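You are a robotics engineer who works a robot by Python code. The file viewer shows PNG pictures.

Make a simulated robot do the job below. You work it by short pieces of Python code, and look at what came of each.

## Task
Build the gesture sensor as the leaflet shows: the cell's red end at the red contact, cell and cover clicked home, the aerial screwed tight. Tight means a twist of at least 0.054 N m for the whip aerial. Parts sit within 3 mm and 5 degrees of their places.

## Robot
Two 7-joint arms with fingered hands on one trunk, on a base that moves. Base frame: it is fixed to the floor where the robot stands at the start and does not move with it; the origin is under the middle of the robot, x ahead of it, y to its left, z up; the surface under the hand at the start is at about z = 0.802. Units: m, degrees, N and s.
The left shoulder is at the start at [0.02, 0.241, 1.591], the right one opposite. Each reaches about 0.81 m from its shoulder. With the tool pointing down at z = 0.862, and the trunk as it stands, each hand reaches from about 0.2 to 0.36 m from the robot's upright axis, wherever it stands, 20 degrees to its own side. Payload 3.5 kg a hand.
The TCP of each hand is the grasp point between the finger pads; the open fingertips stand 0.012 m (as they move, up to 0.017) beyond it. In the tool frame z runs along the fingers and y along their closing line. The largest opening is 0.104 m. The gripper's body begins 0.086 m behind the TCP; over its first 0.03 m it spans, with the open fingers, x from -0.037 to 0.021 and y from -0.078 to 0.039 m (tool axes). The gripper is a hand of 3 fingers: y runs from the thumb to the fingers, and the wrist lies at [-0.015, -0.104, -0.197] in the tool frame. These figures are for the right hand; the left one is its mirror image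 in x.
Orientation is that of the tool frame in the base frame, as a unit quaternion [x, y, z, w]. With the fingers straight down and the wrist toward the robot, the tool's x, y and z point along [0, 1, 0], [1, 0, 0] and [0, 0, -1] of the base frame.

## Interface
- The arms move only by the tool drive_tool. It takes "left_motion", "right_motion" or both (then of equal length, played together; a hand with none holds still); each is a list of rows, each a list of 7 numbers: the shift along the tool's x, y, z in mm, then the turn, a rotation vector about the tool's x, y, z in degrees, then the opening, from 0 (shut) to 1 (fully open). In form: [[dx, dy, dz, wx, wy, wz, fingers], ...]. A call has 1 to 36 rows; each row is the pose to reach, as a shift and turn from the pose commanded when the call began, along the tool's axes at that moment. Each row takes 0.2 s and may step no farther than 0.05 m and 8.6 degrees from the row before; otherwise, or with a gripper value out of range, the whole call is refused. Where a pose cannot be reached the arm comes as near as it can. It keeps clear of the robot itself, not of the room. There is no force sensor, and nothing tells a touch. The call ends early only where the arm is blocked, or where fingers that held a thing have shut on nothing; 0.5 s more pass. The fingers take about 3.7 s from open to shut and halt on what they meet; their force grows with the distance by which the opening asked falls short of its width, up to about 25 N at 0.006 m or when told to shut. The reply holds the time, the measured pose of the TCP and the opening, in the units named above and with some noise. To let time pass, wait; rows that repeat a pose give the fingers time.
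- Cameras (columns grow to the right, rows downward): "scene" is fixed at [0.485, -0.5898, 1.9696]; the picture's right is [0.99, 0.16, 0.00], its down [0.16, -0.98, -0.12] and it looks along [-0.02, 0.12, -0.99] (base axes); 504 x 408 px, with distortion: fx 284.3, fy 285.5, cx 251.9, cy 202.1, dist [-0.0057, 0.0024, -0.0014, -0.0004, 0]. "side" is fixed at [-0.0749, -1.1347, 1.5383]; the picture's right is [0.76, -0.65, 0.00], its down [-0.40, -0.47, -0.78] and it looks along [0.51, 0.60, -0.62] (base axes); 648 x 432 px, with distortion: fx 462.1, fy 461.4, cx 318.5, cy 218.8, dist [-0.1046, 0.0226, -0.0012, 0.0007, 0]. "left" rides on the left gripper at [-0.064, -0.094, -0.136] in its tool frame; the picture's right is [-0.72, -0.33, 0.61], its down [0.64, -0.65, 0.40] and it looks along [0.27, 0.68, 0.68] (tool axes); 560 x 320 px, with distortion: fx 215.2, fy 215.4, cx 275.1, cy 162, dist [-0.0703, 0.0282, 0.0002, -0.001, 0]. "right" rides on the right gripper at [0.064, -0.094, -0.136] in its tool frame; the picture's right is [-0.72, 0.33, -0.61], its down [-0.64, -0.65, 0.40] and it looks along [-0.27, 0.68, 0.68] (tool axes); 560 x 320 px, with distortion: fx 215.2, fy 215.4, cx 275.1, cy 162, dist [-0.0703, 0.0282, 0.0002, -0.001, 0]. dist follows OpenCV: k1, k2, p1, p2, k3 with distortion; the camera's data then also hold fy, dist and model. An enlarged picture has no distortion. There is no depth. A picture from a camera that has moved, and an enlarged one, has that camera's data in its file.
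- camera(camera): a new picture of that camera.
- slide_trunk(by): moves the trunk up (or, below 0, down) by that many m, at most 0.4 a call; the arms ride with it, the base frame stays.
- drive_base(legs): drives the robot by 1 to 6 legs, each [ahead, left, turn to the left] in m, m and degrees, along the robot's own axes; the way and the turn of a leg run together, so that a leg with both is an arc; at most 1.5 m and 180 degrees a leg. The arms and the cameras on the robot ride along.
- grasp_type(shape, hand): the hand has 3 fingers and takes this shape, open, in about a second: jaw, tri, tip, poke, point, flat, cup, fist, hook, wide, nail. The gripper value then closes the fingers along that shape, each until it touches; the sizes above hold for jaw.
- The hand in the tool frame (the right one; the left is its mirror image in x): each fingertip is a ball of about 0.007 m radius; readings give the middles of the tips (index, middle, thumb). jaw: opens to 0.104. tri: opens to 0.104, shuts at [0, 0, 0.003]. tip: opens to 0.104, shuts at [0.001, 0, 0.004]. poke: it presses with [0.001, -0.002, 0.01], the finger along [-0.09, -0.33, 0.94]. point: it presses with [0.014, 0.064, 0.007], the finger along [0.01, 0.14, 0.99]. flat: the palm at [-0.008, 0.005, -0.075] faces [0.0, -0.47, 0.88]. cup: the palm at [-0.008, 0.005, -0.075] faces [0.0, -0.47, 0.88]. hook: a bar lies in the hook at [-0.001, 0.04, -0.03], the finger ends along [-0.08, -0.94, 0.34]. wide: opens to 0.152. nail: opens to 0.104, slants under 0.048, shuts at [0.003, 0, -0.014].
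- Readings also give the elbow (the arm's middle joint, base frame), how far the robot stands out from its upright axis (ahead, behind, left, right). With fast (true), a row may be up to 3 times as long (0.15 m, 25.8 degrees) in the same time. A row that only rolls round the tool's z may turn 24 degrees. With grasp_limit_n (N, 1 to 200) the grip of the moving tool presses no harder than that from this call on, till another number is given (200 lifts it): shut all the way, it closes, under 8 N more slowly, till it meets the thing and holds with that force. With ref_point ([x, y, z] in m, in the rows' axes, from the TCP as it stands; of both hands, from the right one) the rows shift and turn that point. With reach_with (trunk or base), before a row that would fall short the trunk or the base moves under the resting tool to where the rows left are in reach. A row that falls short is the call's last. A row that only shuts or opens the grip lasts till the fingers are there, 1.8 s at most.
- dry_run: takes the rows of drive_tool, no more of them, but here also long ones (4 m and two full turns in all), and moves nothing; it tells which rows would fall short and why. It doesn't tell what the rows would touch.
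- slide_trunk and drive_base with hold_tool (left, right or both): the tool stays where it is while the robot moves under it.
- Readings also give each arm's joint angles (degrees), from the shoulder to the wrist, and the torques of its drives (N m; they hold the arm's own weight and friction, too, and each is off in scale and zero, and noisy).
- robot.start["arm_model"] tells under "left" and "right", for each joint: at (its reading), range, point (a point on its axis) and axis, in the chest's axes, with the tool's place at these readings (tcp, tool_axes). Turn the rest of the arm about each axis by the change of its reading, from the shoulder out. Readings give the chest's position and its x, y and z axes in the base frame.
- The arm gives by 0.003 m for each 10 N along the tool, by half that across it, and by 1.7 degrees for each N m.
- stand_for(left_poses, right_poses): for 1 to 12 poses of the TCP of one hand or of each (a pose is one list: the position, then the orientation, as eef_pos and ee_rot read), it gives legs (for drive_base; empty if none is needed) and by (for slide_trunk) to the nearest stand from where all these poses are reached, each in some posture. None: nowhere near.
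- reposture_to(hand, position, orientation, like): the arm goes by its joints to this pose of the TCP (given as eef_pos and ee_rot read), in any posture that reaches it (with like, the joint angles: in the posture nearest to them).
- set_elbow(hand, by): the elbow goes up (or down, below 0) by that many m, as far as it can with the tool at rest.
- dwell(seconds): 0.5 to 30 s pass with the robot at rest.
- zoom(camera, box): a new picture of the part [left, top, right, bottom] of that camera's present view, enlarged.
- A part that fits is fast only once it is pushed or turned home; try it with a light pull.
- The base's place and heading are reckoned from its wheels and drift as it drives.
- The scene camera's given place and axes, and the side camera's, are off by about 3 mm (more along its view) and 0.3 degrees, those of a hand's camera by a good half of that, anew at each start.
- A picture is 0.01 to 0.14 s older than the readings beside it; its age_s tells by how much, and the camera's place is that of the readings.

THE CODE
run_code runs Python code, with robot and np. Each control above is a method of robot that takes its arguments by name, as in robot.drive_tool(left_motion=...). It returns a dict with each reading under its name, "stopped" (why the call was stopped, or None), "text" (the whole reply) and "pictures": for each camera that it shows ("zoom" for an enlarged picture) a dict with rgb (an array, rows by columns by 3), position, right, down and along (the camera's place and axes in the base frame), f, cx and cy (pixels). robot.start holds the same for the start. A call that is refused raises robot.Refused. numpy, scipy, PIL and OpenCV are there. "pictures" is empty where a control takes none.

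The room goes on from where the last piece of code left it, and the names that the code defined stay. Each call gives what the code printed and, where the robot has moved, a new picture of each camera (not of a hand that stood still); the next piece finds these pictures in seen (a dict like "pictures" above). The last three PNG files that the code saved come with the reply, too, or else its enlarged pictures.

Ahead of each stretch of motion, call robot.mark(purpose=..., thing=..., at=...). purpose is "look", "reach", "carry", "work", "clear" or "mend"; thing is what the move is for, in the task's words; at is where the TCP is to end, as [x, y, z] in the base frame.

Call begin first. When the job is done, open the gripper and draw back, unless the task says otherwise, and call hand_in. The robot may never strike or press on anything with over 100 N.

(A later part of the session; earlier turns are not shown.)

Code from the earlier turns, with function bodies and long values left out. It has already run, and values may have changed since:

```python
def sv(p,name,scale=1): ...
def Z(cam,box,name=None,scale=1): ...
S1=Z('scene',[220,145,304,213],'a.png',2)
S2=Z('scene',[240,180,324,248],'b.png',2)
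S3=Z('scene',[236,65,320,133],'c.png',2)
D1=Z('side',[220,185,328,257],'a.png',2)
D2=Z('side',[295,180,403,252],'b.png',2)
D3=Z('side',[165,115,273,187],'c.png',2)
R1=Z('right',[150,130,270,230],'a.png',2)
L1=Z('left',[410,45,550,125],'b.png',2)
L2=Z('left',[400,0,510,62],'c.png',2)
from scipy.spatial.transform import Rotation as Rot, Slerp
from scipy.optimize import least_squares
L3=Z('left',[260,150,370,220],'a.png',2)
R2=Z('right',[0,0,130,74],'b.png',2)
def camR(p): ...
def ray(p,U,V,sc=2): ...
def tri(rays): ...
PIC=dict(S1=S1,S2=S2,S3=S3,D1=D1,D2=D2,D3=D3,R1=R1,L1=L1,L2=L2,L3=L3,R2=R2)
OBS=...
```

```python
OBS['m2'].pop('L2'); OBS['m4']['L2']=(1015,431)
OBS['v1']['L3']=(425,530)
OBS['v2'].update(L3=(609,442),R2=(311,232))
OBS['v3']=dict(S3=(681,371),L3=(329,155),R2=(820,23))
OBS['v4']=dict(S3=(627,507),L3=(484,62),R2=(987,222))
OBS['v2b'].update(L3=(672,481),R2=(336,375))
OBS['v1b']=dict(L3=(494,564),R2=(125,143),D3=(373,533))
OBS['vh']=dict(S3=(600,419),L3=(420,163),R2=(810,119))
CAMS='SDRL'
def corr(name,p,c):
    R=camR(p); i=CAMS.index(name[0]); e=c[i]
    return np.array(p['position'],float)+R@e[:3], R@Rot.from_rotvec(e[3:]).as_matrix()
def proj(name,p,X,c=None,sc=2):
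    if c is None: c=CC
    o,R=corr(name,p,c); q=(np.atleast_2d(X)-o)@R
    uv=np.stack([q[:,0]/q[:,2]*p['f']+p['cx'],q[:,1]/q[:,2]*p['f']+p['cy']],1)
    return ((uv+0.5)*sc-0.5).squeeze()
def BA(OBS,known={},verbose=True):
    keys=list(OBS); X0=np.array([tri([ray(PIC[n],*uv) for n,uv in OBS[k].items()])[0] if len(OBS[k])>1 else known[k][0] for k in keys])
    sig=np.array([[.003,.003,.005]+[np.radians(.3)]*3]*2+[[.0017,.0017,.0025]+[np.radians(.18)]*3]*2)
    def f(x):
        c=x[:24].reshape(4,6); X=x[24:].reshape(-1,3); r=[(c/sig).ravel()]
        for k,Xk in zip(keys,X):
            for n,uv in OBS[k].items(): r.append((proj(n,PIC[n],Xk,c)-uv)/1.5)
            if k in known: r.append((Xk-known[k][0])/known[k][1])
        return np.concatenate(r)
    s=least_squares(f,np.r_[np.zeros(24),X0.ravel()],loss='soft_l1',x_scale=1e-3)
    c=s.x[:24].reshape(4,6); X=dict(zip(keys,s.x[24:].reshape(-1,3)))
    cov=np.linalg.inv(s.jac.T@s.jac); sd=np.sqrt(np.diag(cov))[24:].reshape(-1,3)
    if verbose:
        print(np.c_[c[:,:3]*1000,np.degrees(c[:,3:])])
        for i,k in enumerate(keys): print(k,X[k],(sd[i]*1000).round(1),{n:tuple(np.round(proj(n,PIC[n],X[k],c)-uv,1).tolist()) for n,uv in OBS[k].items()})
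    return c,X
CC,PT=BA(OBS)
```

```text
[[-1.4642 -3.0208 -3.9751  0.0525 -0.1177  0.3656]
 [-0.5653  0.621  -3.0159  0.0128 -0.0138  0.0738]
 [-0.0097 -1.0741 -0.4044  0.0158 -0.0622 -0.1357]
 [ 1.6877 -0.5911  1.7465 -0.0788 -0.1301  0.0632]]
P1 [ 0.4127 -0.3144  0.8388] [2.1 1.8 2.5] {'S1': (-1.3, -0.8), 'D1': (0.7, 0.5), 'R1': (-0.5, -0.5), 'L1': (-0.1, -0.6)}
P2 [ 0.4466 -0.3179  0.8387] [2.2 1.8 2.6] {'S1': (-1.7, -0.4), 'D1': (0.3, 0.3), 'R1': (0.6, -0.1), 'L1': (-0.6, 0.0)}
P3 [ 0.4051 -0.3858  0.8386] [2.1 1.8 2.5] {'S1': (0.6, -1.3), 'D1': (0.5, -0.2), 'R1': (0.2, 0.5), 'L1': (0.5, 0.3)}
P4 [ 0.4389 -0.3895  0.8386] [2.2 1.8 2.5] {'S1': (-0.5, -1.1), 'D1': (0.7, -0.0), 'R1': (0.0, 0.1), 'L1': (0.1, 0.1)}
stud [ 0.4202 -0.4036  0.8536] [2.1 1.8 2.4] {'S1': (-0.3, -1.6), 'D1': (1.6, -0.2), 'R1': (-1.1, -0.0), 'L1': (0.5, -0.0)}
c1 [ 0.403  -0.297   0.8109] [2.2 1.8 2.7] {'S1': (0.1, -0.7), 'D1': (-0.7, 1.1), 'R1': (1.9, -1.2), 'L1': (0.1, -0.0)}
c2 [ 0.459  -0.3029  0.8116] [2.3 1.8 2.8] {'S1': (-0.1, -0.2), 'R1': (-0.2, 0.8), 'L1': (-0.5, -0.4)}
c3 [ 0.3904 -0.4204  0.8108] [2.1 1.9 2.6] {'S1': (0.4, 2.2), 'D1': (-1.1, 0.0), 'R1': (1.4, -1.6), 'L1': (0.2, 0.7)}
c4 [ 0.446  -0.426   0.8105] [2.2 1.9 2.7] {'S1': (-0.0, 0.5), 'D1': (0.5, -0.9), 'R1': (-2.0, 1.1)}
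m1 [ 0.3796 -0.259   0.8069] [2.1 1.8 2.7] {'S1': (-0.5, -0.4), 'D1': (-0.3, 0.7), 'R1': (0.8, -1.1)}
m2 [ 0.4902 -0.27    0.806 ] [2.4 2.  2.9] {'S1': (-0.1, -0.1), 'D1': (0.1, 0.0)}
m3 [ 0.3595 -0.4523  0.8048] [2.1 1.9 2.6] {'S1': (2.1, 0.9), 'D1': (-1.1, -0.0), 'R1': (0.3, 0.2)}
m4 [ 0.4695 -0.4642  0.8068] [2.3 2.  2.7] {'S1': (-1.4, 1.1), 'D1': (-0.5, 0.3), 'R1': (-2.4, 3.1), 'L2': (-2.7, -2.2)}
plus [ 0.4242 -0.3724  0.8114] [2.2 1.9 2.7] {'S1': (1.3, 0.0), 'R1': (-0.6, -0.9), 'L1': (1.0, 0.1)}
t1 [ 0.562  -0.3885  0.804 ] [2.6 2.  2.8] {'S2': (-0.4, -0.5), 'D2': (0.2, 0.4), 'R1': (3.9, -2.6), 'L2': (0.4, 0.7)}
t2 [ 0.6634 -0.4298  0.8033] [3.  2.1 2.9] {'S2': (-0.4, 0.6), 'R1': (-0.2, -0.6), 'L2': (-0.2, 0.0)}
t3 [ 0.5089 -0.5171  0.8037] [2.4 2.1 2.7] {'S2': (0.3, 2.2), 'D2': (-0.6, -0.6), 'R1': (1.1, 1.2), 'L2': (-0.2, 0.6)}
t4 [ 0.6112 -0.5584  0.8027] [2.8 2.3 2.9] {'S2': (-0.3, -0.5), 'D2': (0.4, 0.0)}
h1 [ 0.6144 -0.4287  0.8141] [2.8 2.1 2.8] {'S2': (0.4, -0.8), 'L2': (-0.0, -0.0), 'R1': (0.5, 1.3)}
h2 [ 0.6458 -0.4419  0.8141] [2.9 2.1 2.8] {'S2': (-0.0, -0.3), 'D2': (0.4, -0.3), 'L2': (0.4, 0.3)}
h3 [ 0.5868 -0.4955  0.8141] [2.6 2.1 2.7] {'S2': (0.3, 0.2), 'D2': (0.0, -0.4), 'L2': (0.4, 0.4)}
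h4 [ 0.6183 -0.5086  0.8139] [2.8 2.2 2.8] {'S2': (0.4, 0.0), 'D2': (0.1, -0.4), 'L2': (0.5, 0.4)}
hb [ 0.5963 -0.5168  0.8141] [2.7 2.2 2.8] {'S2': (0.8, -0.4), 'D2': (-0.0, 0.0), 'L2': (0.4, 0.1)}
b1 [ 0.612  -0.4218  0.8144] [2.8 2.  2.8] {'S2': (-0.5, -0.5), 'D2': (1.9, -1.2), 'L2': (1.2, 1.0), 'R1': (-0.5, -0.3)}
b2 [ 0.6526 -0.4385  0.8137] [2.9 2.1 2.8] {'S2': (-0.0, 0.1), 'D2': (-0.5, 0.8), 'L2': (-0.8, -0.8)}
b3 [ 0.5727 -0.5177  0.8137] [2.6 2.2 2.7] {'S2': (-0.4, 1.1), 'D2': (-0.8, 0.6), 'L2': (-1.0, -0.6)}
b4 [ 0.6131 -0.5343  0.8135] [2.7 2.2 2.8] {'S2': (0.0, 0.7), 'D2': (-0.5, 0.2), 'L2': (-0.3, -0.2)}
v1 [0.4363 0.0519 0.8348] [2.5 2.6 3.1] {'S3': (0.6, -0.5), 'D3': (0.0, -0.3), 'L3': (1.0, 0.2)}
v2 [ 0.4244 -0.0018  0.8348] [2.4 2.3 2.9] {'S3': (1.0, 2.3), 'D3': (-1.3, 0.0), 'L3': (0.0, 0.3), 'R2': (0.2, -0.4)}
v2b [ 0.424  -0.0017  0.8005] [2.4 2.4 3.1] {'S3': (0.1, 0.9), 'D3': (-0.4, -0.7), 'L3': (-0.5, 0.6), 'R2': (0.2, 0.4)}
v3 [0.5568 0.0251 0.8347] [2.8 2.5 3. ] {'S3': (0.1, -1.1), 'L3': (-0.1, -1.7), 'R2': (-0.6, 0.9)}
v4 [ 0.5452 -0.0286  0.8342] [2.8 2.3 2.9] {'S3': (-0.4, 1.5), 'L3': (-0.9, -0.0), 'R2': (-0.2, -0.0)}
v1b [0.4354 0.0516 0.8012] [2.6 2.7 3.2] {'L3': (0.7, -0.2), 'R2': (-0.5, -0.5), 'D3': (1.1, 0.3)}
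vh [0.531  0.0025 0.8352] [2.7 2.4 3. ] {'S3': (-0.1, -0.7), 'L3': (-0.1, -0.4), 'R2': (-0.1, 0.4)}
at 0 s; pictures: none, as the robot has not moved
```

```python
def cray(name,U,V,p=None,sc=2,c=None):
    p=PIC[name] if p is None else p
    o,R=corr(name,p,CC if c is None else c)
    u=(U+0.5)/sc-0.5; v=(V+0.5)/sc-0.5
    d=R@np.array([(u-p['cx'])/p['f'],(v-p['cy'])/p['f'],1]); return o,d/np.linalg.norm(d)
def onz(name,U,V,z,**k):
    o,d=cray(name,U,V,**k); return o+d*(z-o[2])/d[2]
def T(**o):
    X,e=tri([cray(n,*uv) for n,uv in o.items()]); return X,[float(a) for a in e]
# device frame
Pm=np.mean([PT[k] for k in('P1','P2','P3','P4')],0)
ax=(PT['P3']+PT['P4']-PT['P1']-PT['P2']); ax[2]=0; ax/=np.linalg.norm(ax); ay=np.cross([0,0,1],ax)
print('dev',Pm,np.degrees(np.arctan2(ax[1],ax[0])))
def dev(X): X=np.array(X)-np.r_[Pm[:2],0]; return np.array([X@ax,X@ay,X[2]])*1000
for k in ['P1','P2','P3','P4','stud','c1','c2','c3','c4','m1','m2','m3','m4','plus']: print(k,dev(PT[k]).round(1))
feat={'redtop_near':dict(D1=(624,431),L1=(624,258),R1=(612,336)),
'redtop_far':dict(D1=(673,412),L1=(577,239),R1=(644,301)),
'greytop_near':dict(D1=(463,264),L1=(313,458)),
'greytop_far':dict(D1=(510,249),L1=(274,433),R1=(486,149)),
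'clip_near+':dict(D1=(467,321),S1=(326,318),R1=(464,215)),
'clip_far+':dict(D1=(558,286),S1=(389,334),L1=(302,410),R1=(512,174)),
'clip_near-':dict(S1=(290,448),L1=(590,320),R1=(577,319)),
'clip_far-':dict(S1=(353,465),L1=(507,276),R1=(620,273)),
'P1sh':dict(D1=(420,268),L1=(359,460)),'P2sh':dict(D1=(559,215),L1=(249,388)),'P3sh':dict(D1=(587,443),L1=(695,246)),
'studsh':dict(D1=(695,400),L1=(711,116)),
'studfoot':dict(D1=(705,533),L1=(695,230)),
'lip3':dict(D1=(640,603),L1=(883,206),S1=(215,573)),'lip1':dict(D1=(368,314),L1=(334,549),S1=(305,251)),
'lip4':dict(D1=(846,514),S1=(355,612)),'lip2':dict(L1=(187,441),S1=(445,289))}
for k,o in feat.items():
    X,e=T(**o); print(k,dev(X).round(1),e)
print('aerial top',T(S2=(365,461),D2=(571,275)))
print('aerial foot',T(S2=(351,478),D2=(558,620),L2=(860,196),R1=(984,318)))
print('cell green end',T(S2=(424,369),D2=(496,459),L2=(598,292),R1=(940,213)))
print('cell red end',T(S2=(519,214),L2=(266,474),R1=(862,92)))
print('edge',onz('S1',72,0,.801),onz('S3',137,0,.801),onz('S3',0,510,.801),onz('D1',0,620,.801))
print('outer edge',onz('S3',122,0,.801),onz('D1',0,700,.801))
AM=robot.start['arm_model']
def FK(side,q,full=False):
    m=AM[side]; R=np.eye(3); t=np.zeros(3); pts=[]
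    for i in range(7):
        a=np.array(m['axis'][i]); a=a/np.linalg.norm(a); p=np.array(m['point'][i])
        pts.append((R@p+t,R@a))
        Ri=Rot.from_rotvec(a*np.radians(q[i]-m['at'][i])).as_matrix()
        t=R@(p-Ri@p)+t; R=R@Ri
    P=R@np.array(m['tcp'])+t; Rt=R@np.array(m['tool_axes']).T
    return (P,Rt,pts) if full else (P,Rt)
P,Rt,pts=FK('right',[0,0,0,0,0,0,0],True); print(P,Rt); 
for a in pts: print(a)
sv(Z('side',[0,0,324,432]),'a.png',2); sv(Z('scene',[0,0,260,210]),'b.png',2)
```

```text
dev [ 0.4258 -0.3519  0.8387] -96.0796005282312
P1 [-35.9 -17.  838.8]
P2 [-36.   17.  838.7]
P3 [ 35.9 -17.  838.6]
P4 [ 36.   17.  838.6]
stud [ 52.   -0.1 853.6]
c1 [-52.2 -28.5 810.9]
c2 [-52.2  27.8 811.6]
c3 [ 71.8 -28.  810.8]
c4 [ 71.5  28.  810.5]
m1 [-87.5 -55.8 806.9]
m2 [-88.3  55.4 806. ]
m3 [106.8 -55.3 804.8]
m4 [107.   55.3 806.8]
plus [ 20.5   0.6 811.4]
redtop_near [ 30.8  -7.7 826. ] [2.0, 1.8, 3.9]
redtop_far [ 30.6   5.5 826.3] [0.4, 0.2, 0.4]
greytop_near [-38.6  -6.1 827.4] [0.2, 0.2]
greytop_far [-38.6   5.6 826.7] [0.1, 0.5, 0.4]
clip_near+ [-28.  -11.9 820. ] [1.1, 0.5, 1.3]
clip_far+ [-28.1  10.8 820.2] [0.6, 0.3, 0.5, 1.2]
clip_near- [ 19.7 -11.6 819.6] [0.2, 0.8, 0.9]
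clip_far- [ 19.6  11.  820.1] [0.2, 0.3, 0.5]
P1sh [-36.  -17.1 833. ] [0.2, 0.2]
P2sh [-36.   16.9 832.9] [0.2, 0.2]
P3sh [ 35.8 -17.1 832.4] [0.3, 0.3]
studsh [ 51.9  -0.1 846.5] [0.2, 0.2]
studfoot [ 51.8  -0.3 811. ] [0.2, 0.2]
lip3 [ 68.2 -24.7 816.1] [0.5, 0.7, 0.4]
lip1 [-48.6 -24.9 816.8] [0.7, 0.6, 0.8]
lip4 [ 68.   24.8 815.6] [0.3, 0.3]
lip2 [-48.2  24.9 817.8] [0.8, 0.8]
aerial top (array([ 0.5383, -0.5056,  0.8931]), [0.1, 0.1])
aerial foot (array([ 0.5385, -0.506 ,  0.8049]), [0.7, 0.4, 0.3, 0.9])
cell green end (array([ 0.5576, -0.4653,  0.8141]), [0.2, 0.9, 0.9, 1.4])
cell red end (array([ 0.5814, -0.4079,  0.814 ]), [0.8, 0.1, 0.7])
edge [ 0.3084 -0.2191  0.801 ] [0.3404 0.1545 0.801 ] [ 0.3233 -0.0485  0.801 ] [ 0.3002 -0.321   0.801 ]
outer edge [0.335  0.1536 0.801 ] [ 0.2871 -0.3427  0.801 ]
[-0.0152 -0.2254 -0.8004] [[ 0.      0.7986 -0.6019]
 [ 1.     -0.     -0.    ]
 [-0.0001 -0.6019 -0.7986]]
(array([ 0.02  , -0.1735,  0.    ]), array([ 0., -1.,  0.]))
(array([ 0.02  , -0.2405,  0.    ]), array([-1.,  0.,  0.]))
(array([ 0.02  , -0.2405, -0.0905]), array([-0.    , -0.0001, -1.    ]))
(array([ 0.0488, -0.2406, -0.3017]), array([-0., -1.,  0.]))
(array([ 0.0201, -0.2406, -0.3907]), array([-0., -0., -1.]))
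(array([ 0.0201, -0.2406, -0.58  ]), array([-0.0001, -1.    ,  0.0001]))
(array([ 0.02  , -0.2406, -0.635 ]), array([-0.0001, -0.    , -1.    ]))
at 0 s; pictures: a.png, b.png
```

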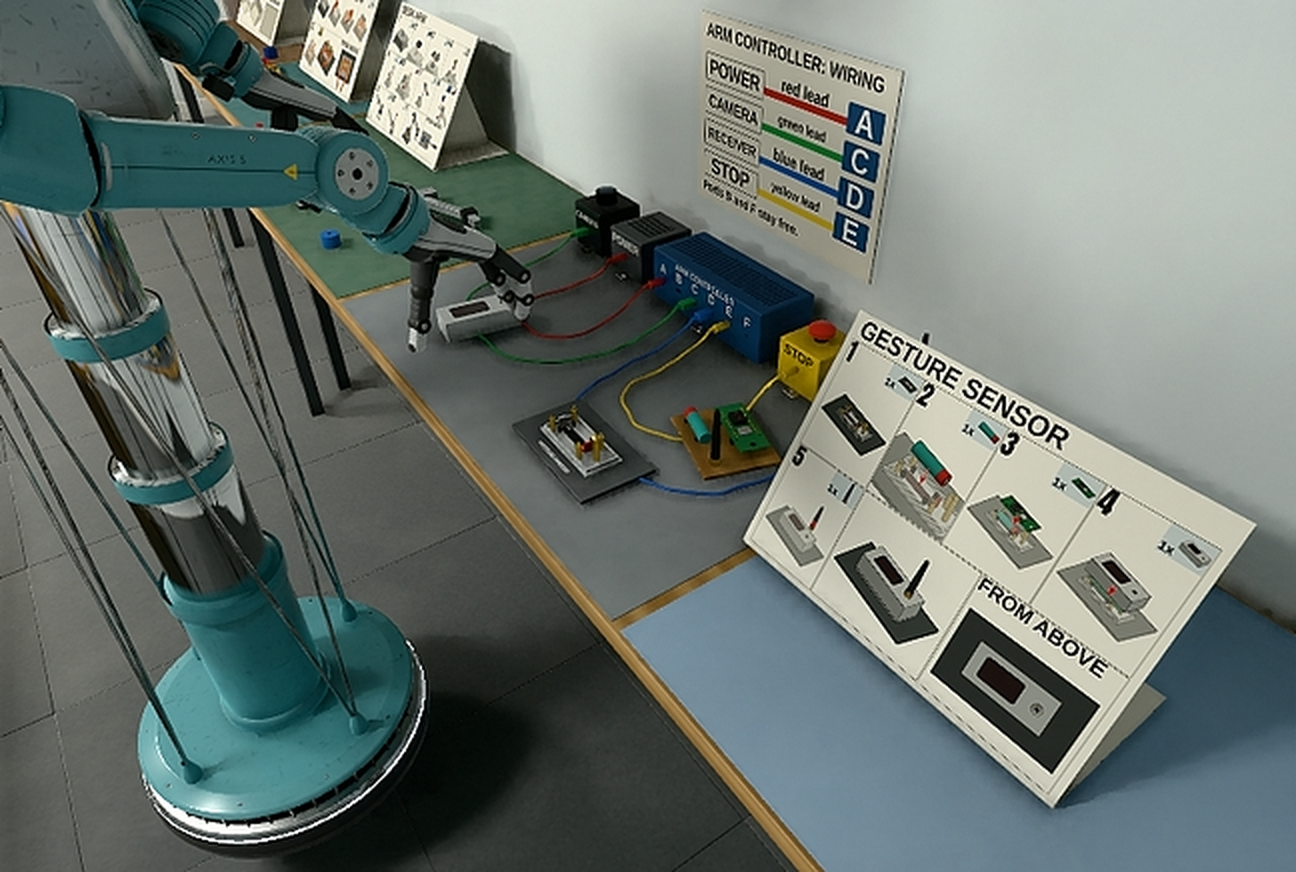

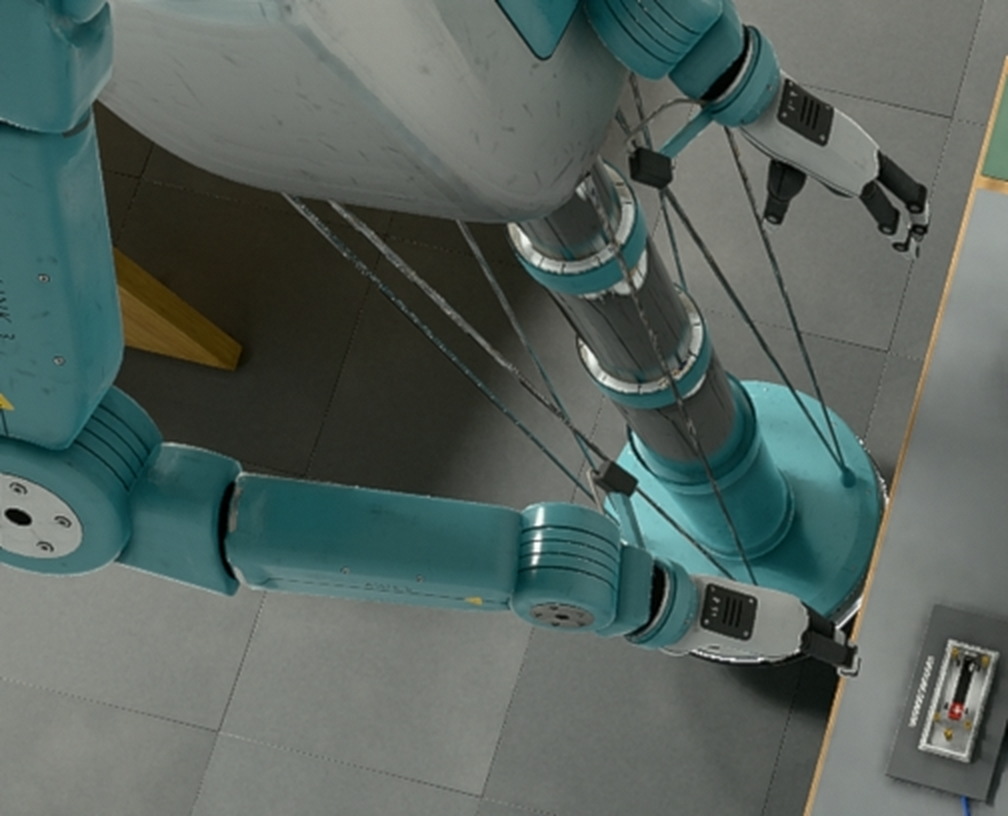

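```python
for s in('left',):
    P,Rt,pts=FK(s,[0]*7,True); print(P,Rt)
    for a in pts: print(a)
def Ryaw(psi,tx=0,ty=0):
    R0=np.array([[0,1,0],[1,0,0],[0,0,-1.]]).T
    return Rot.from_euler('z',psi,degrees=True).as_matrix()@R0@Rot.from_rotvec(np.radians([tx,ty,0])).as_matrix()
ZC={s:FK(s,[0]*7,True) for s in('left','right')}
def orth(R):
    u,s,vt=np.linalg.svd(R); return u@vt
q4s=np.linspace(2,144,500)
def wr(q4):
    e=np.array([.0288,0,-.3017]); return e+Rot.from_rotvec(np.outer(np.radians(q4),[0,-1,0])).apply(np.array([0,0,-.58])-e)
d4=np.linalg.norm(wr(q4s),axis=1); imax=d4.argmax()
SW=np.radians(np.arange(-180,180,5.))
def IKall(side,P,R):
    # P,R in chest frame. returns joints for all swivel angles (wrist branch q6<0)
    P0,R0,pts=ZC[side]; R0=orth(R0); S=pts[1][0]; W0=pts[5][0]
    Rh=R@R0.T; W=P+Rh@(W0-P0)-S; d=np.linalg.norm(W)
    if d>d4[imax] or d<d4[-1]: return None
    q4=np.interp(-d,-d4[imax:],q4s[imax:]); w=wr([q4])[0]
    n=W/d; dn=np.array([0,0,-1.])-n*(-n[2]); dn/=np.linalg.norm(dn)
    n0=w/np.linalg.norm(w); e=np.array([.0288,0,-.3017]); e0=e-n0*(e@n0); e0/=np.linalg.norm(e0)
    Rb=np.c_[n,dn,np.cross(n,dn)]@np.c_[n0,e0,np.cross(n0,e0)].T
    Rs=Rot.from_rotvec(np.outer(SW,n))*Rot.from_matrix(Rb)
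    sg=[np.sign(pts[i][1][j]) for i,j in enumerate([1,0,2,1,2,1,2])]
    a=Rs.as_euler('YXZ',degrees=True)*sg[:3]
    Rw=(Rs*Rot.from_rotvec([0,-np.radians(q4),0])).inv()*Rot.from_matrix(Rh)
    b=Rw.as_euler('ZYZ',degrees=True)*sg[4:]
    return np.c_[a,np.full(len(SW),q4),b]
RNG=np.array(AM['right']['range'])
def tochest(P,R,st):
    x,y,h,z=st; Rz=Rot.from_euler('z',-h,degrees=True).as_matrix()
    return Rz@(np.array(P)-[x,y,z]),Rz@R
def margin(side,P,R,st):
    Q=IKall(side,*tochest(P,R,st))
    if Q is None: return -99,None
    m=np.minimum(Q-RNG[:,0],RNG[:,1]-Q); m[:,3]=np.minimum(m[:,3],Q[:,3]-20); m=m.min(1); i=m.argmax(); return m[i],Q[i]
Q=IKall('right',np.array(AM['right']['tcp']),orth(np.array(AM['right']['tool_axes']).T)); print(Q[np.abs(Q-AM['right']['at']).sum(1).argmin()])
Q=IKall('left',np.array(AM['left']['tcp']),orth(np.array(AM['left']['tool_axes']).T)); print(Q[np.abs(Q-AM['left']['at']).sum(1).argmin()])
poses={'cellpick':('right',(0.5695,-0.4366,0.818),-22.5),'cellplace':('right',(0.426,-0.348,0.82),174),'boardpick':('right',(0.6126,-0.478,0.818),-22.5),
'boardplace':('right',(0.425,-0.36,0.837),-6),'aer':('right',(0.538,-0.506,0.87),30),'scr150':('right',(0.42,-0.404,0.91),150),'scr0':('right',(0.42,-0.404,0.91),0),'scr-90':('right',(0.42,-0.404,0.91),-90),
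'covR':('right',(0.49,0.012,0.825),77.5),'covL':('left',(0.49,0.012,0.825),77.5),'covLplace':('left',(0.425,-0.362,0.835),-6),'holdL':('left',(0.433,-0.28,0.815),-70),
'Lcellpick':('left',(0.5695,-0.4366,0.818),-22.5),'Lcellplace':('left',(0.426,-0.348,0.82),174)}
for st in [(0,0,0,1.2),(0.06,0,0,1.28),(0.08,0,0,1.3),(0.06,-0.1,0,1.28),(0.05,-0.2,0,1.28),(0.05,-0.25,-6,1.28),(0.05,-0.3,-6,1.28),(0.06,-0.2,-20,1.25),(0.08,-0.25,-6,1.32)]:
    print(st,{k:int(margin(s,P,Ryaw(y),st)[0]) for k,(s,P,y) in poses.items()})
PIC['D4']=Z('side',[0,0,324,432]); PIC['S4']=Z('scene',[180,120,380,282],'a.png',2)
print('leg',onz('D4',318,413,0),onz('D4',343,388,0))
```

```text
[-0.0152  0.2255 -0.8004] [[-0.0002  0.7986 -0.6018]
 [ 1.      0.0001 -0.0001]
 [-0.     -0.6018 -0.7986]]
(array([0.02  , 0.1735, 0.    ]), array([ 0., -1.,  0.]))
(array([0.02  , 0.2405, 0.    ]), array([1., 0., 0.]))
(array([ 0.02  ,  0.2405, -0.0904]), array([0.    , 0.0001, 1.    ]))
(array([ 0.0487,  0.2406, -0.3016]), array([ 0.0001, -1.    ,  0.    ]))
(array([ 0.02  ,  0.2405, -0.3907]), array([0.0001, 0.    , 1.    ]))
(array([ 0.02  ,  0.2405, -0.58  ]), array([ 0.0001, -1.    ,  0.    ]))
(array([ 0.0201,  0.2405, -0.635 ]), array([-0.,  0.,  1.]))
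[-32.0214  37.1435   2.3587 105.8774  25.7338 -35.7714  13.1403]
[  7.1053   2.5213 -66.9009 101.013  -26.4378 -86.4692  65.795 ]
(0, 0, 0, 1.2) {'cellpick': 48, 'cellplace': 15, 'boardpick': 19, 'boardplace': 29, 'aer': 21, 'scr150': 16, 'scr0': 28, 'scr-90': 19, 'covR': 38, 'covL': 4, 'covLplace': -99, 'holdL': -99, 'Lcellpick': -99, 'Lcellplace': -99}
(0.06, 0, 0, 1.28) {'cellpick': 53, 'cellplace': 17, 'boardpick': 31, 'boardplace': 30, 'aer': 33, 'scr150': 26, 'scr0': 24, 'scr-90': 19, 'covR': 40, 'covL': 8, 'covLplace': -99, 'holdL': -99, 'Lcellpick': -99, 'Lcellplace': -99}
(0.08, 0, 0, 1.3) {'cellpick': 55, 'cellplace': 18, 'boardpick': 34, 'boardplace': 30, 'aer': 36, 'scr150': 28, 'scr0': 23, 'scr-90': 19, 'covR': 41, 'covL': 9, 'covLplace': -99, 'holdL': -99, 'Lcellpick': -99, 'Lcellplace': -99}
(0.06, -0.1, 0, 1.28) {'cellpick': 61, 'cellplace': 28, 'boardpick': 46, 'boardplace': 24, 'aer': 57, 'scr150': 32, 'scr0': 15, 'scr-90': 8, 'covR': 22, 'covL': 17, 'covLplace': -99, 'holdL': 15, 'Lcellpick': -99, 'Lcellplace': -99}
(0.05, -0.2, 0, 1.28) {'cellpick': 53, 'cellplace': 31, 'boardpick': 47, 'boardplace': 28, 'aer': 56, 'scr150': 36, 'scr0': 14, 'scr-90': 2, 'covR': -99, 'covL': 21, 'covLplace': 8, 'holdL': 34, 'Lcellpick': -99, 'Lcellplace': -99}
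(0.05, -0.25, -6, 1.28) {'cellpick': 42, 'cellplace': 13, 'boardpick': 37, 'boardplace': 36, 'aer': 59, 'scr150': 36, 'scr0': 21, 'scr-90': 3, 'covR': -99, 'covL': 21, 'covLplace': 23, 'holdL': 49, 'Lcellpick': -99, 'Lcellplace': -99}
(0.05, -0.3, -6, 1.28) {'cellpick': 35, 'cellplace': -99, 'boardpick': 34, 'boardplace': 35, 'aer': 57, 'scr150': 36, 'scr0': 24, 'scr-90': 1, 'covR': -99, 'covL': 24, 'covLplace': 32, 'holdL': 47, 'Lcellpick': 12, 'Lcellplace': -99}
(0.06, -0.2, -20, 1.25) {'cellpick': 32, 'cellplace': -99, 'boardpick': 19, 'boardplace': 37, 'aer': 48, 'scr150': 27, 'scr0': 26, 'scr-90': 12, 'covR': -99, 'covL': 11, 'covLplace': 25, 'holdL': 38, 'Lcellpick': 14, 'Lcellplace': -99}
(0.08, -0.25, -6, 1.32) {'cellpick': 43, 'cellplace': 17, 'boardpick': 39, 'boardplace': 38, 'aer': 57, 'scr150': 39, 'scr0': 21, 'scr-90': 1, 'covR': -99, 'covL': 20, 'covLplace': 22, 'holdL': 48, 'Lcellpick': -99, 'Lcellplace': -99}
leg [0.4741 1.1351 0.    ] [0.5863 1.2108 0.    ]
at 0 s; pictures: a.png
```

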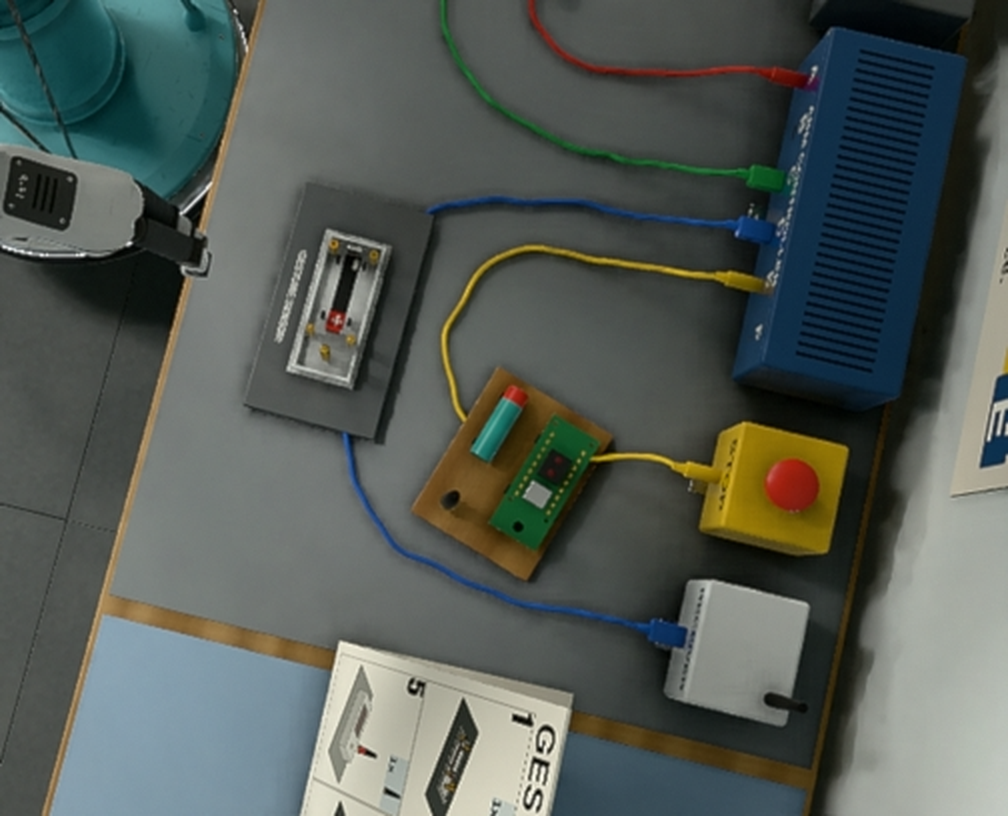

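```python
r=robot.camera(camera='right'); print(r.keys()); print(r['text'])
r=robot.camera(camera='right'); print(r['text']); print({k:v for k,v in r['pictures']['right'].items() if k!='rgb'})
def pose(r,side): return np.array(r[side+'_eef_pos'],float),Rot.from_quat(r[side+'_ee_rot']).as_matrix()
CMD={s:pose(robot.start,s) for s in('left','right')}
def torow(side,P,R,g,ref=None):
    P0,R0=CMD[side] if ref is None else ref
    return [*(R0.T@(np.array(P)-P0)*1000).round(2).tolist(),*np.degrees(Rot.from_matrix(R0.T@R).as_rotvec()).round(3).tolist(),float(g)]
def emu(side,lst,st):
    rows=[]
    for P,R in lst:
        p,r_=tochest(P,R,st); rows.append(torow(side,p+[0,0,1.59],r_,0.5))
    return robot.dry_run(**{side+'_motion':rows})['text']
st=(0.06,-0.12,0,1.30)
cp=np.array([0.5695,-0.4366,0.818]); cq=np.array([0.426,-0.348,0.82]); up=np.array([0,0,1.])
lst=[(cp+up*.08,Ryaw(-22.5)),(cp,Ryaw(-22.5)),(cp+up*.06,Ryaw(-22.5))]
for t in np.linspace(0,1,9)[1:]: lst.append((cp*(1-t)+cq*t+up*.06,Ryaw(-22.5+196.5*t)))
lst.append((cq,Ryaw(174)))
print(emu('right',lst,st))
for P,R in lst: print(margin('right',P,R,st))
```

```text
dict_keys(['stopped', 'text', 'taken', 'pictures'])
taken
taken
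{'position': array([ 0.184 , -0.324 ,  1.2031]), 'right': array([ 0.3278, -0.7183,  0.6137]), 'down': array([-0.6521, -0.642 , -0.4032]), 'along': array([ 0.6837, -0.268 , -0.6788]), 'f': 215.2, 'cx': 275.1, 'cy': 162.0, 'fy': 215.4, 'dist': array([-0.0703,  0.0282,  0.0002, -0.001 ,  0.    ]), 'model': 'radial', 'age_s': 0.032}
every row is in reach
right fingertips at the last pose, as now bent (base frame): [[0.308, -0.227, 1.106], [0.309, -0.21, 1.105], [0.425, -0.234, 1.107]]
(np.float64(50.87160889173862), array([ 63.8525,  50.864 , -92.4518,  93.1284,  31.1357, -60.3523,  86.6194]))
(np.float64(59.38947633986869), array([ 49.9559,  43.7387, -83.9865,  79.3895,  22.2541, -53.0954,  85.4773]))
(np.float64(53.816810810939316), array([ 61.2282,  49.3596, -91.9878,  90.1832,  29.1079, -58.4077,  87.3264]))
(np.float64(50.29499739990979), array([ 62.7423,  55.5273, -95.8018,  93.705 ,  33.2907, -40.4282,  65.7805]))
(np.float64(52.1406351351379), array([ 60.0145,  58.6302, -92.0123,  91.8594,  57.5684, -27.6507,  21.8755]))
(np.float64(57.64937801669707), array([ 53.9038,  57.7717, -81.6867,  86.3506,  93.799 , -33.424 , -35.1701]))
(np.float64(59.157301945419704), array([ 47.2176,  52.5829, -67.8198,  79.1573, 103.2832, -53.1357, -67.6619]))
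(np.float64(50.24059707399984), array([ 56.7092,  48.1394, -79.6934,  72.3425, 113.0853, -64.7594, -91.1855]))
(np.float64(42.36813343695839), array([  67.6132,   42.0642,  -96.9845,   67.9606,  120.8202,  -72.6319, -111.0849]))
(np.float64(35.04348771618024), array([  75.7885,   34.8492, -111.9565,   67.6475,  124.219 ,  -77.5938, -127.8374]))
(np.float64(31.24310066077645), array([  77.1924,   29.9683, -114.3456,   71.843 ,  116.2354,  -83.7569, -138.8928]))
(np.float64(28.522297039089125), array([  63.7815,   25.9824, -102.3856,   59.1724,  105.1895,  -86.4777, -143.3568]))
at 0 s; pictures: scene, side
```

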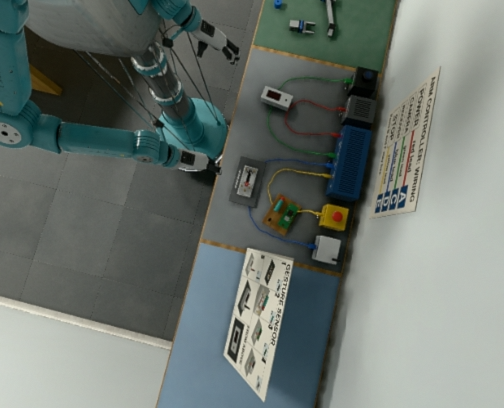

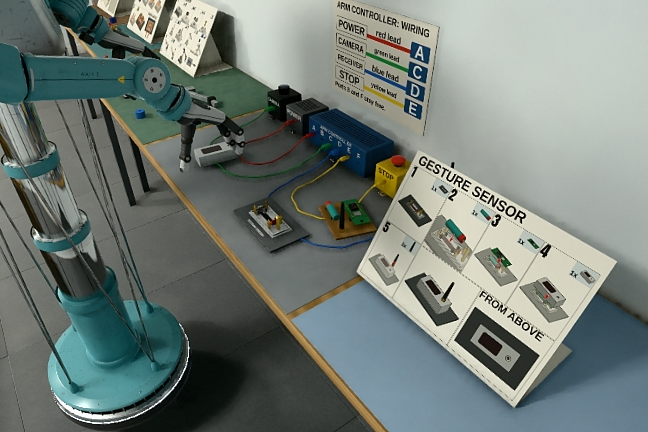

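```python
def test(st):
    print('== ',st)
    lst=[(cp+up*.08,Ryaw(-22.5)),(cp,Ryaw(-22.5)),(cp+up*.06,Ryaw(-22.5))]
    for t in np.linspace(0,1,4)[1:]: lst.append((cp*(1-t)+cq*t+up*.06,Ryaw(-22.5+196.5*t)))
    lst.append((cq,Ryaw(174)))
    bp=np.array((0.6126,-0.478,0.818)); bq=np.array((0.425,-0.36,0.837))
    for t in np.linspace(0,1,4): lst.append((cq*(1-t)+bp*t+up*.08,Ryaw(174-196.5*t)))
    lst+=[(bp,Ryaw(-22.5)),(bp+up*.1,Ryaw(-22.5)),(bq+up*.06,Ryaw(-6)),(bq,Ryaw(-6)),(bq+up*.07,Ryaw(-6))]
    vp=np.array((0.49,0.012,0.825)); vq=np.array((0.425,-0.362,0.835))
    lst+=[(vp+up*.07,Ryaw(77.5)),(vp,Ryaw(77.5)),(vp+up*.07,Ryaw(77.5)),(vq+up*.07,Ryaw(-6)),(vq,Ryaw(-6))]
    print(emu('right',lst,st))
    ap=np.array((0.538,-0.506,0.87)); aq=np.array((0.42,-0.404,0.91))
    lst=[(vq+up*.09,Ryaw(-6)),(ap+up*.06,Ryaw(60)),(ap,Ryaw(60)),(ap+up*.07,Ryaw(60)),(aq+up*.03,Ryaw(150)),(aq,Ryaw(150)),(aq,Ryaw(90)),(aq,Ryaw(30)),(aq,Ryaw(0)),(aq,Ryaw(-30)),(aq,Ryaw(-60)),(aq,Ryaw(-90))]
    print(emu('right',lst,st))
    lst=[((0.36,0.22,0.98),Ryaw(-20)),((0.433,-0.25,0.9),Ryaw(-70)),((0.433,-0.28,0.815),Ryaw(-70))]
    print(emu('left',lst,st))
test((0.06,-0.12,0,1.30)); test((0.04,-0.14,0,1.28)); test((0.06,-0.14,0,1.32))
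```

```text
==  (0.06, -0.12, 0, 1.3)
every row is in reach
right fingertips at the last pose, as now bent (base frame): [[0.423, -0.241, 1.121], [0.423, -0.259, 1.12], [0.306, -0.235, 1.122]]
every row is in reach
right fingertips at the last pose, as now bent (base frame): [[0.366, -0.341, 1.196], [0.349, -0.342, 1.195], [0.36, -0.224, 1.197]]
every row is in reach
left fingertips at the last pose, as now bent (base frame): [[0.387, -0.218, 1.103], [0.404, -0.213, 1.102], [0.353, -0.106, 1.104]]
==  (0.04, -0.14, 0, 1.28)
every row is in reach
right fingertips at the last pose, as now bent (base frame): [[0.443, -0.221, 1.141], [0.443, -0.238, 1.14], [0.326, -0.215, 1.142]]
every row is in reach
right fingertips at the last pose, as now bent (base frame): [[0.386, -0.321, 1.216], [0.369, -0.322, 1.215], [0.38, -0.204, 1.217]]
every row is in reach
left fingertips at the last pose, as now bent (base frame): [[0.407, -0.198, 1.123], [0.424, -0.193, 1.122], [0.373, -0.086, 1.124]]
==  (0.06, -0.14, 0, 1.32)
every row is in reach
right fingertips at the last pose, as now bent (base frame): [[0.423, -0.222, 1.101], [0.423, -0.239, 1.1], [0.306, -0.215, 1.102]]
every row is in reach
right fingertips at the last pose, as now bent (base frame): [[0.366, -0.321, 1.176], [0.349, -0.322, 1.175], [0.36, -0.204, 1.177]]
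every row is in reach
left fingertips at the last pose, as now bent (base frame): [[0.387, -0.198, 1.083], [0.404, -0.193, 1.082], [0.353, -0.086, 1.084]]
at 0 s; pictures: scene, side
```

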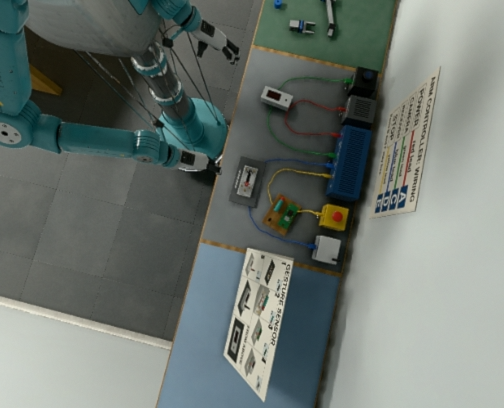

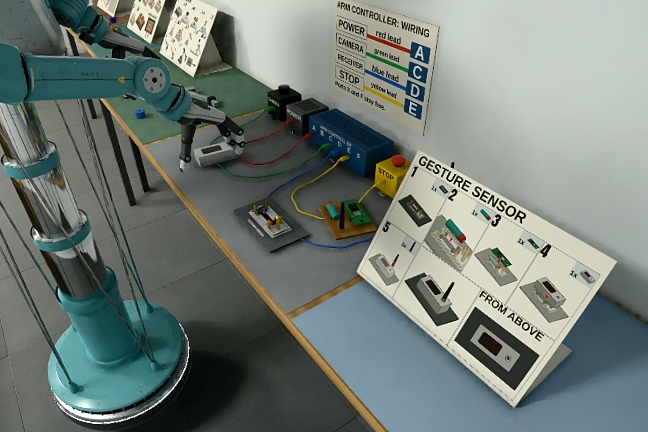

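```python
from scipy.ndimage import gaussian_filter1d
LOG=[]; G={'left':1.0,'right':1.0}
def ypr(R):
    # yaw, tx, ty such that Ryaw(...)~R
    f=lambda x: Rot.from_matrix(Ryaw(*x).T@R).as_rotvec()
    return least_squares(f,[np.degrees(np.arctan2(R[1,1],R[0,1])),0,0]).x
def dense(side,wps,blend):
    P0,R0=CMD[side]; Ps=[np.array(P0)];Rs=[R0];gs=[G[side]]
    for P,R,g in wps: Ps.append(np.array(P,float));Rs.append(R);gs.append(g)
    return Ps,Rs,gs
def plan(side,wps,v=0.035,w=7.8,n=None,blend=0.8,ramp=2.0):
    Ps,Rs,gs=dense(side,wps,blend)
    T_=[0]
    for i in range(1,len(Ps)):
        T_.append(T_[-1]+max(np.linalg.norm(Ps[i]-Ps[i-1])/v,np.degrees(Rot.from_matrix(Rs[i-1].T@Rs[i]).magnitude())/w,abs(gs[i]-gs[i-1])/0.056,1e-3))
    L=T_[-1]; N=600; s=np.linspace(0,L,N)
    P=np.stack([np.interp(s,T_,np.array(Ps)[:,j]) for j in range(3)],1); g=np.interp(s,T_,gs)
    q=Slerp(T_,Rot.from_matrix(Rs))(s).as_quat()
    for i in range(1,N):
        if q[i]@q[i-1]<0: q[i]*=-1
    A=np.c_[P,q,g]
    if blend and len(wps)>1:
        sg=min(blend/L*N,N/8); E=np.r_[2*A[0]-A[:0:-1],A,2*A[-1]-A[-2::-1]]
        A=gaussian_filter1d(E,sg,axis=0)[N-1:2*N-1]
    if n is None: n=int(np.ceil(L+min(ramp,L)))
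    t=np.linspace(0,n,n*20+1); rp=max(min(ramp,n/2),1e-3); vel=np.minimum(1,np.minimum(t,n-t)/rp)+1e-6; c=np.r_[0,np.cumsum((vel[1:]+vel[:-1])/2)]; c=c/c[-1]*L
    out=[]
    for k in range(1,n+1):
        a=np.array([np.interp(c[k*20],s,A[:,j]) for j in range(8)])
        out.append((a[:3],Rot.from_quat(a[3:7]).as_matrix(),float(np.clip(a[7],0,1))))
    out[-1]=(Ps[-1],Rs[-1],gs[-1])
    return out
def rows_of(side,pl):
    rows=[];prev=np.zeros(3)
    for P,R,g in pl:
        r=torow(side,P,R,round(g,4)); w=np.array(r[3:6]); a=np.linalg.norm(w)
        if a>1e-6:
            w2=w*(a-360)/a
            if np.linalg.norm(w2-prev)<np.linalg.norm(w-prev): w=w2
        prev=w; r[3:6]=w.tolist(); rows.append(r)
    return rows
def rep(r,sides=('right',)):
    global LAST
    LAST=r; LOG.append(r)
    if r['stopped']: print('STOPPED',r['stopped']); print(r['text'])
    for s in sides:
        P,R=pose(r,s); print('t',r['time_s'],s,P,'ypr',ypr(R).round(2),'err mm',((P-CMD[s][0])*1000).round(1),'w',r[s+'_width'],'\n  q',r[s+'_joint angles'],'tq',r[s+'_joint torques'],'elbow',r[s+'_elbow'],'chest',r['chest position'])
    return r
def run(right=None,left=None,check=True,**kw):
    a={}; pl={'right':right,'left':left}
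    for s in pl:
        if pl[s] is not None: a[s+'_motion']=rows_of(s,pl[s])
    if check:
        d=robot.dry_run(**a)['text']
        if not d.startswith('every row is in reach'): print(d); raise RuntimeError('dry run')
    r=robot.drive_tool(**a,**kw)
    for s in pl:
        if pl[s] is not None: CMD[s]=(np.array(pl[s][-1][0]),pl[s][-1][1]); G[s]=pl[s][-1][2]
    rep(r,[s for s in pl if pl[s] is not None])
    if r['stopped']: raise RuntimeError('stopped')
    return r
robot.mark(purpose='reach',thing='cell',at=[0.5695,-0.4366,0.818])
r=robot.drive_base(legs=[[0.05,-0.14,0]]); print(r['text'])
for s in CMD: CMD[s]=pose(r,s)
pr=plan('right',[((0.45,-0.42,0.96),Ryaw(-10),0.55)],n=11); pl=plan('left',[((0.40,0.14,1.0),Ryaw(-20),1.0)],n=11)
r=run(right=pr,left=pl)
```

```text
time_s: 3.0
left_eef_pos: [0.3294, -0.1808, 1.1212]
left_ee_rot: [0.706, 0.708, 0.0, 0.0]
left_width: 0.1033
left_shape: jaw
left_fingertips: [[-0.0062, 0.0583, 0.0032], [0.0104, 0.0591, 0.0036], [0.0003, -0.0592, 0.0027]]
left_joint angles: [15.3, 5.3, -75.3, 101.0, -19.6, -90.1, 74.4]
left_joint torques: [5.92, -4.41, 1.41, 5.29, -0.55, 0.32, 0.14]
left_elbow: [0.1558, 0.1047, 1.2981]
right_eef_pos: [0.3302, -0.525, 1.0684]
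right_ee_rot: [0.705, 0.709, -0.001, 0.001]
right_width: 0.1036
right_shape: jaw
right_fingertips: [[0.0062, 0.0577, 0.0036], [-0.0107, 0.0589, 0.0039], [-0.0005, -0.0588, 0.0011]]
right_joint angles: [-32.0, 36.3, 3.0, 105.9, 26.2, -36.2, 11.8]
right_joint torques: [0.97, 6.91, 4.86, 2.38, -0.17, 0.57, 0.02]
right_elbow: [-0.0299, -0.5595, 1.3702]
trunk travel left (down, up): [-0.684, 0.07]
robot x, y, heading: [0.0507, -0.1365, -0.0]
stands out: [0.356, 0.24, 0.306, 0.486]
chest position: [0.0504, -0.1365, 1.5899]
chest axes: [[1.0, 0.0041, -0.0008], [-0.0041, 1.0, -0.001], [0.0008, 0.001, 1.0]]
t 5.7 right [ 0.4508 -0.4219  0.9598] ypr [-9.82  0.16 -0.01] err mm [ 0.8 -1.9 -0.2] w 0.0551 
  q [0.6, 11.3, -9.6, 67.5, -4.6, -31.8, 26.5] tq [6.77, 2.21, 1.53, 2.69, -0.15, 0.57, 0.02] elbow [0.1044, -0.4354, 1.2946] chest [0.0512, -0.1392, 1.5896]
t 5.7 left [0.3998 0.1373 1.0002] ypr [-20.04  -0.29   0.22] err mm [-0.2 -2.7  0.2] w 0.1033 
  q [21.5, 50.1, -75.2, 84.8, -1.3, -21.6, 65.0] tq [6.88, 6.17, 3.6, 2.85, -0.2, 0.23, 0.18] elbow [0.1514, 0.3137, 1.3943] chest [0.0512, -0.1392, 1.5896]
at 6 s; pictures: scene, right, left, side
```

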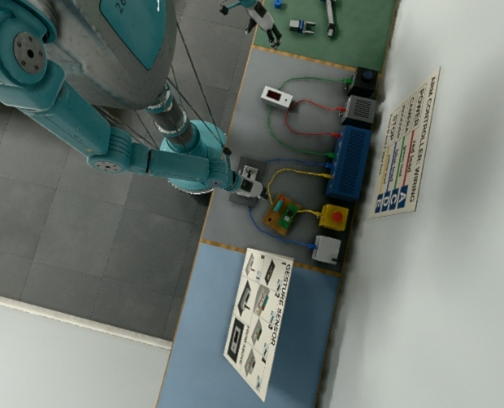

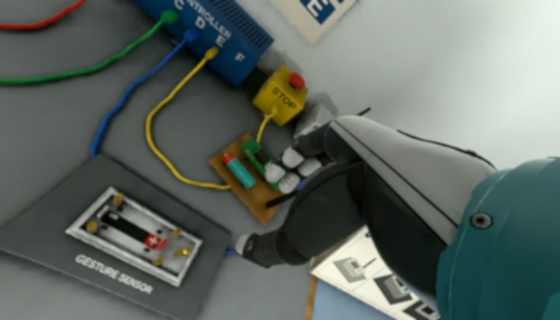

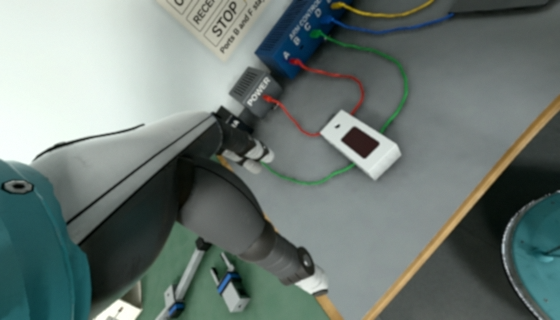

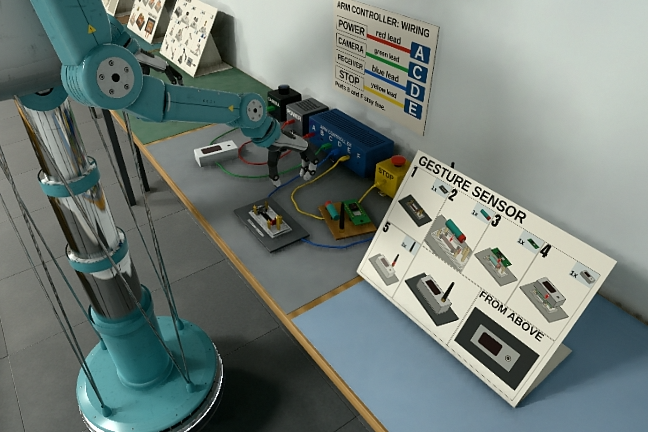

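```python
PIC['R3']=Z('right',[50,180,230,295]); PIC['L4']=Z('left',[300,100,440,190])
r=robot.slide_trunk(by=-0.29,hold_tool='both'); rep(r,('right','left')); print(r['text'])
PIC['R4']=Z('right',[50,180,230,295],'a.png',2); PIC['R5']=Z('right',[190,125,330,230],'b.png',2); sv(PIC['R3'],'c.png',2)
for n in('R3','R4','R5'): print({k:v for k,v in PIC[n].items() if k!='rgb'})
```

```text
t 10.5 right [ 0.4512 -0.4219  0.961 ] ypr [-9.98  0.09  0.07] err mm [ 1.2 -1.9  1. ] w 0.0562 
  q [1.6, 21.5, -2.5, 131.4, 9.2, -91.8, 24.0] tq [5.69, 4.23, 2.48, 2.32, -0.3, 0.69, 0.0] elbow [0.111, -0.4886, 1.0219] chest [0.0733, -0.1379, 1.3024]
t 10.5 left [0.399  0.1381 1.0006] ypr [-20.04  -0.26   0.38] err mm [-1.  -1.9  0.6] w 0.1033 
  q [49.6, 84.3, -70.8, 140.2, 39.5, -50.4, 50.3] tq [5.28, 5.45, 4.53, 1.72, -0.39, 0.53, 0.13] elbow [0.1404, 0.3997, 1.2708] chest [0.0733, -0.1379, 1.3024]
time_s: 10.5
left_eef_pos: [0.399, 0.1381, 1.0006]
left_ee_rot: [0.819, 0.573, 0.004, 0.0]
left_width: 0.1033
left_shape: jaw
left_fingertips: [[-0.0062, 0.0583, 0.0032], [0.0104, 0.0591, 0.0036], [0.0003, -0.0592, 0.0027]]
left_joint angles: [49.6, 84.3, -70.8, 140.2, 39.5, -50.4, 50.3]
left_joint torques: [5.28, 5.45, 4.53, 1.72, -0.39, 0.53, 0.13]
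left_elbow: [0.1404, 0.3997, 1.2708]
right_eef_pos: [0.4512, -0.4219, 0.961]
right_ee_rot: [0.766, 0.643, 0.0, -0.001]
right_width: 0.0562
right_shape: jaw
right_fingertips: [[0.0061, 0.0353, 0.0041], [-0.011, 0.0343, 0.004], [-0.0002, -0.0356, 0.003]]
right_joint angles: [1.6, 21.5, -2.5, 131.4, 9.2, -91.8, 24.0]
right_joint torques: [5.69, 4.23, 2.48, 2.32, -0.3, 0.69, 0.0]
right_elbow: [0.111, -0.4886, 1.0219]
trunk travel left (down, up): [-0.394, 0.36]
robot x, y, heading: [0.0508, -0.1367, -0.0]
stands out: [0.467, 0.24, 0.603, 0.414]
chest position: [0.0733, -0.1379, 1.3024]
chest axes: [[0.998, 0.0041, -0.0637], [-0.0041, 1.0, 0.0], [0.0637, 0.0003, 0.998]]
{'position': array([ 0.3696, -0.3418,  1.0966]), 'right': array([ 0.1985, -0.7658,  0.6116]), 'down': array([-0.7541, -0.5181, -0.4038]), 'along': array([ 0.626 , -0.3811, -0.6804]), 'f': 570.4, 'cx': 650.7, 'cy': -47.9, 'age_s': 0.037}
{'position': array([ 0.3689, -0.3404,  1.0977]), 'right': array([ 0.1961, -0.7668,  0.6113]), 'down': array([-0.7548, -0.5161, -0.4051]), 'along': array([ 0.626 , -0.3819, -0.6799]), 'f': 570.4, 'cx': 650.7, 'cy': -47.9, 'age_s': 0.037}
{'position': array([ 0.3689, -0.3404,  1.0977]), 'right': array([ 0.1961, -0.7668,  0.6113]), 'down': array([-0.7548, -0.5161, -0.4051]), 'along': array([ 0.626 , -0.3819, -0.6799]), 'f': 643.2, 'cx': 326.0, 'cy': 111.7, 'age_s': 0.037}
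at 10 s; pictures: scene, side, a.png, b.png, c.png
```

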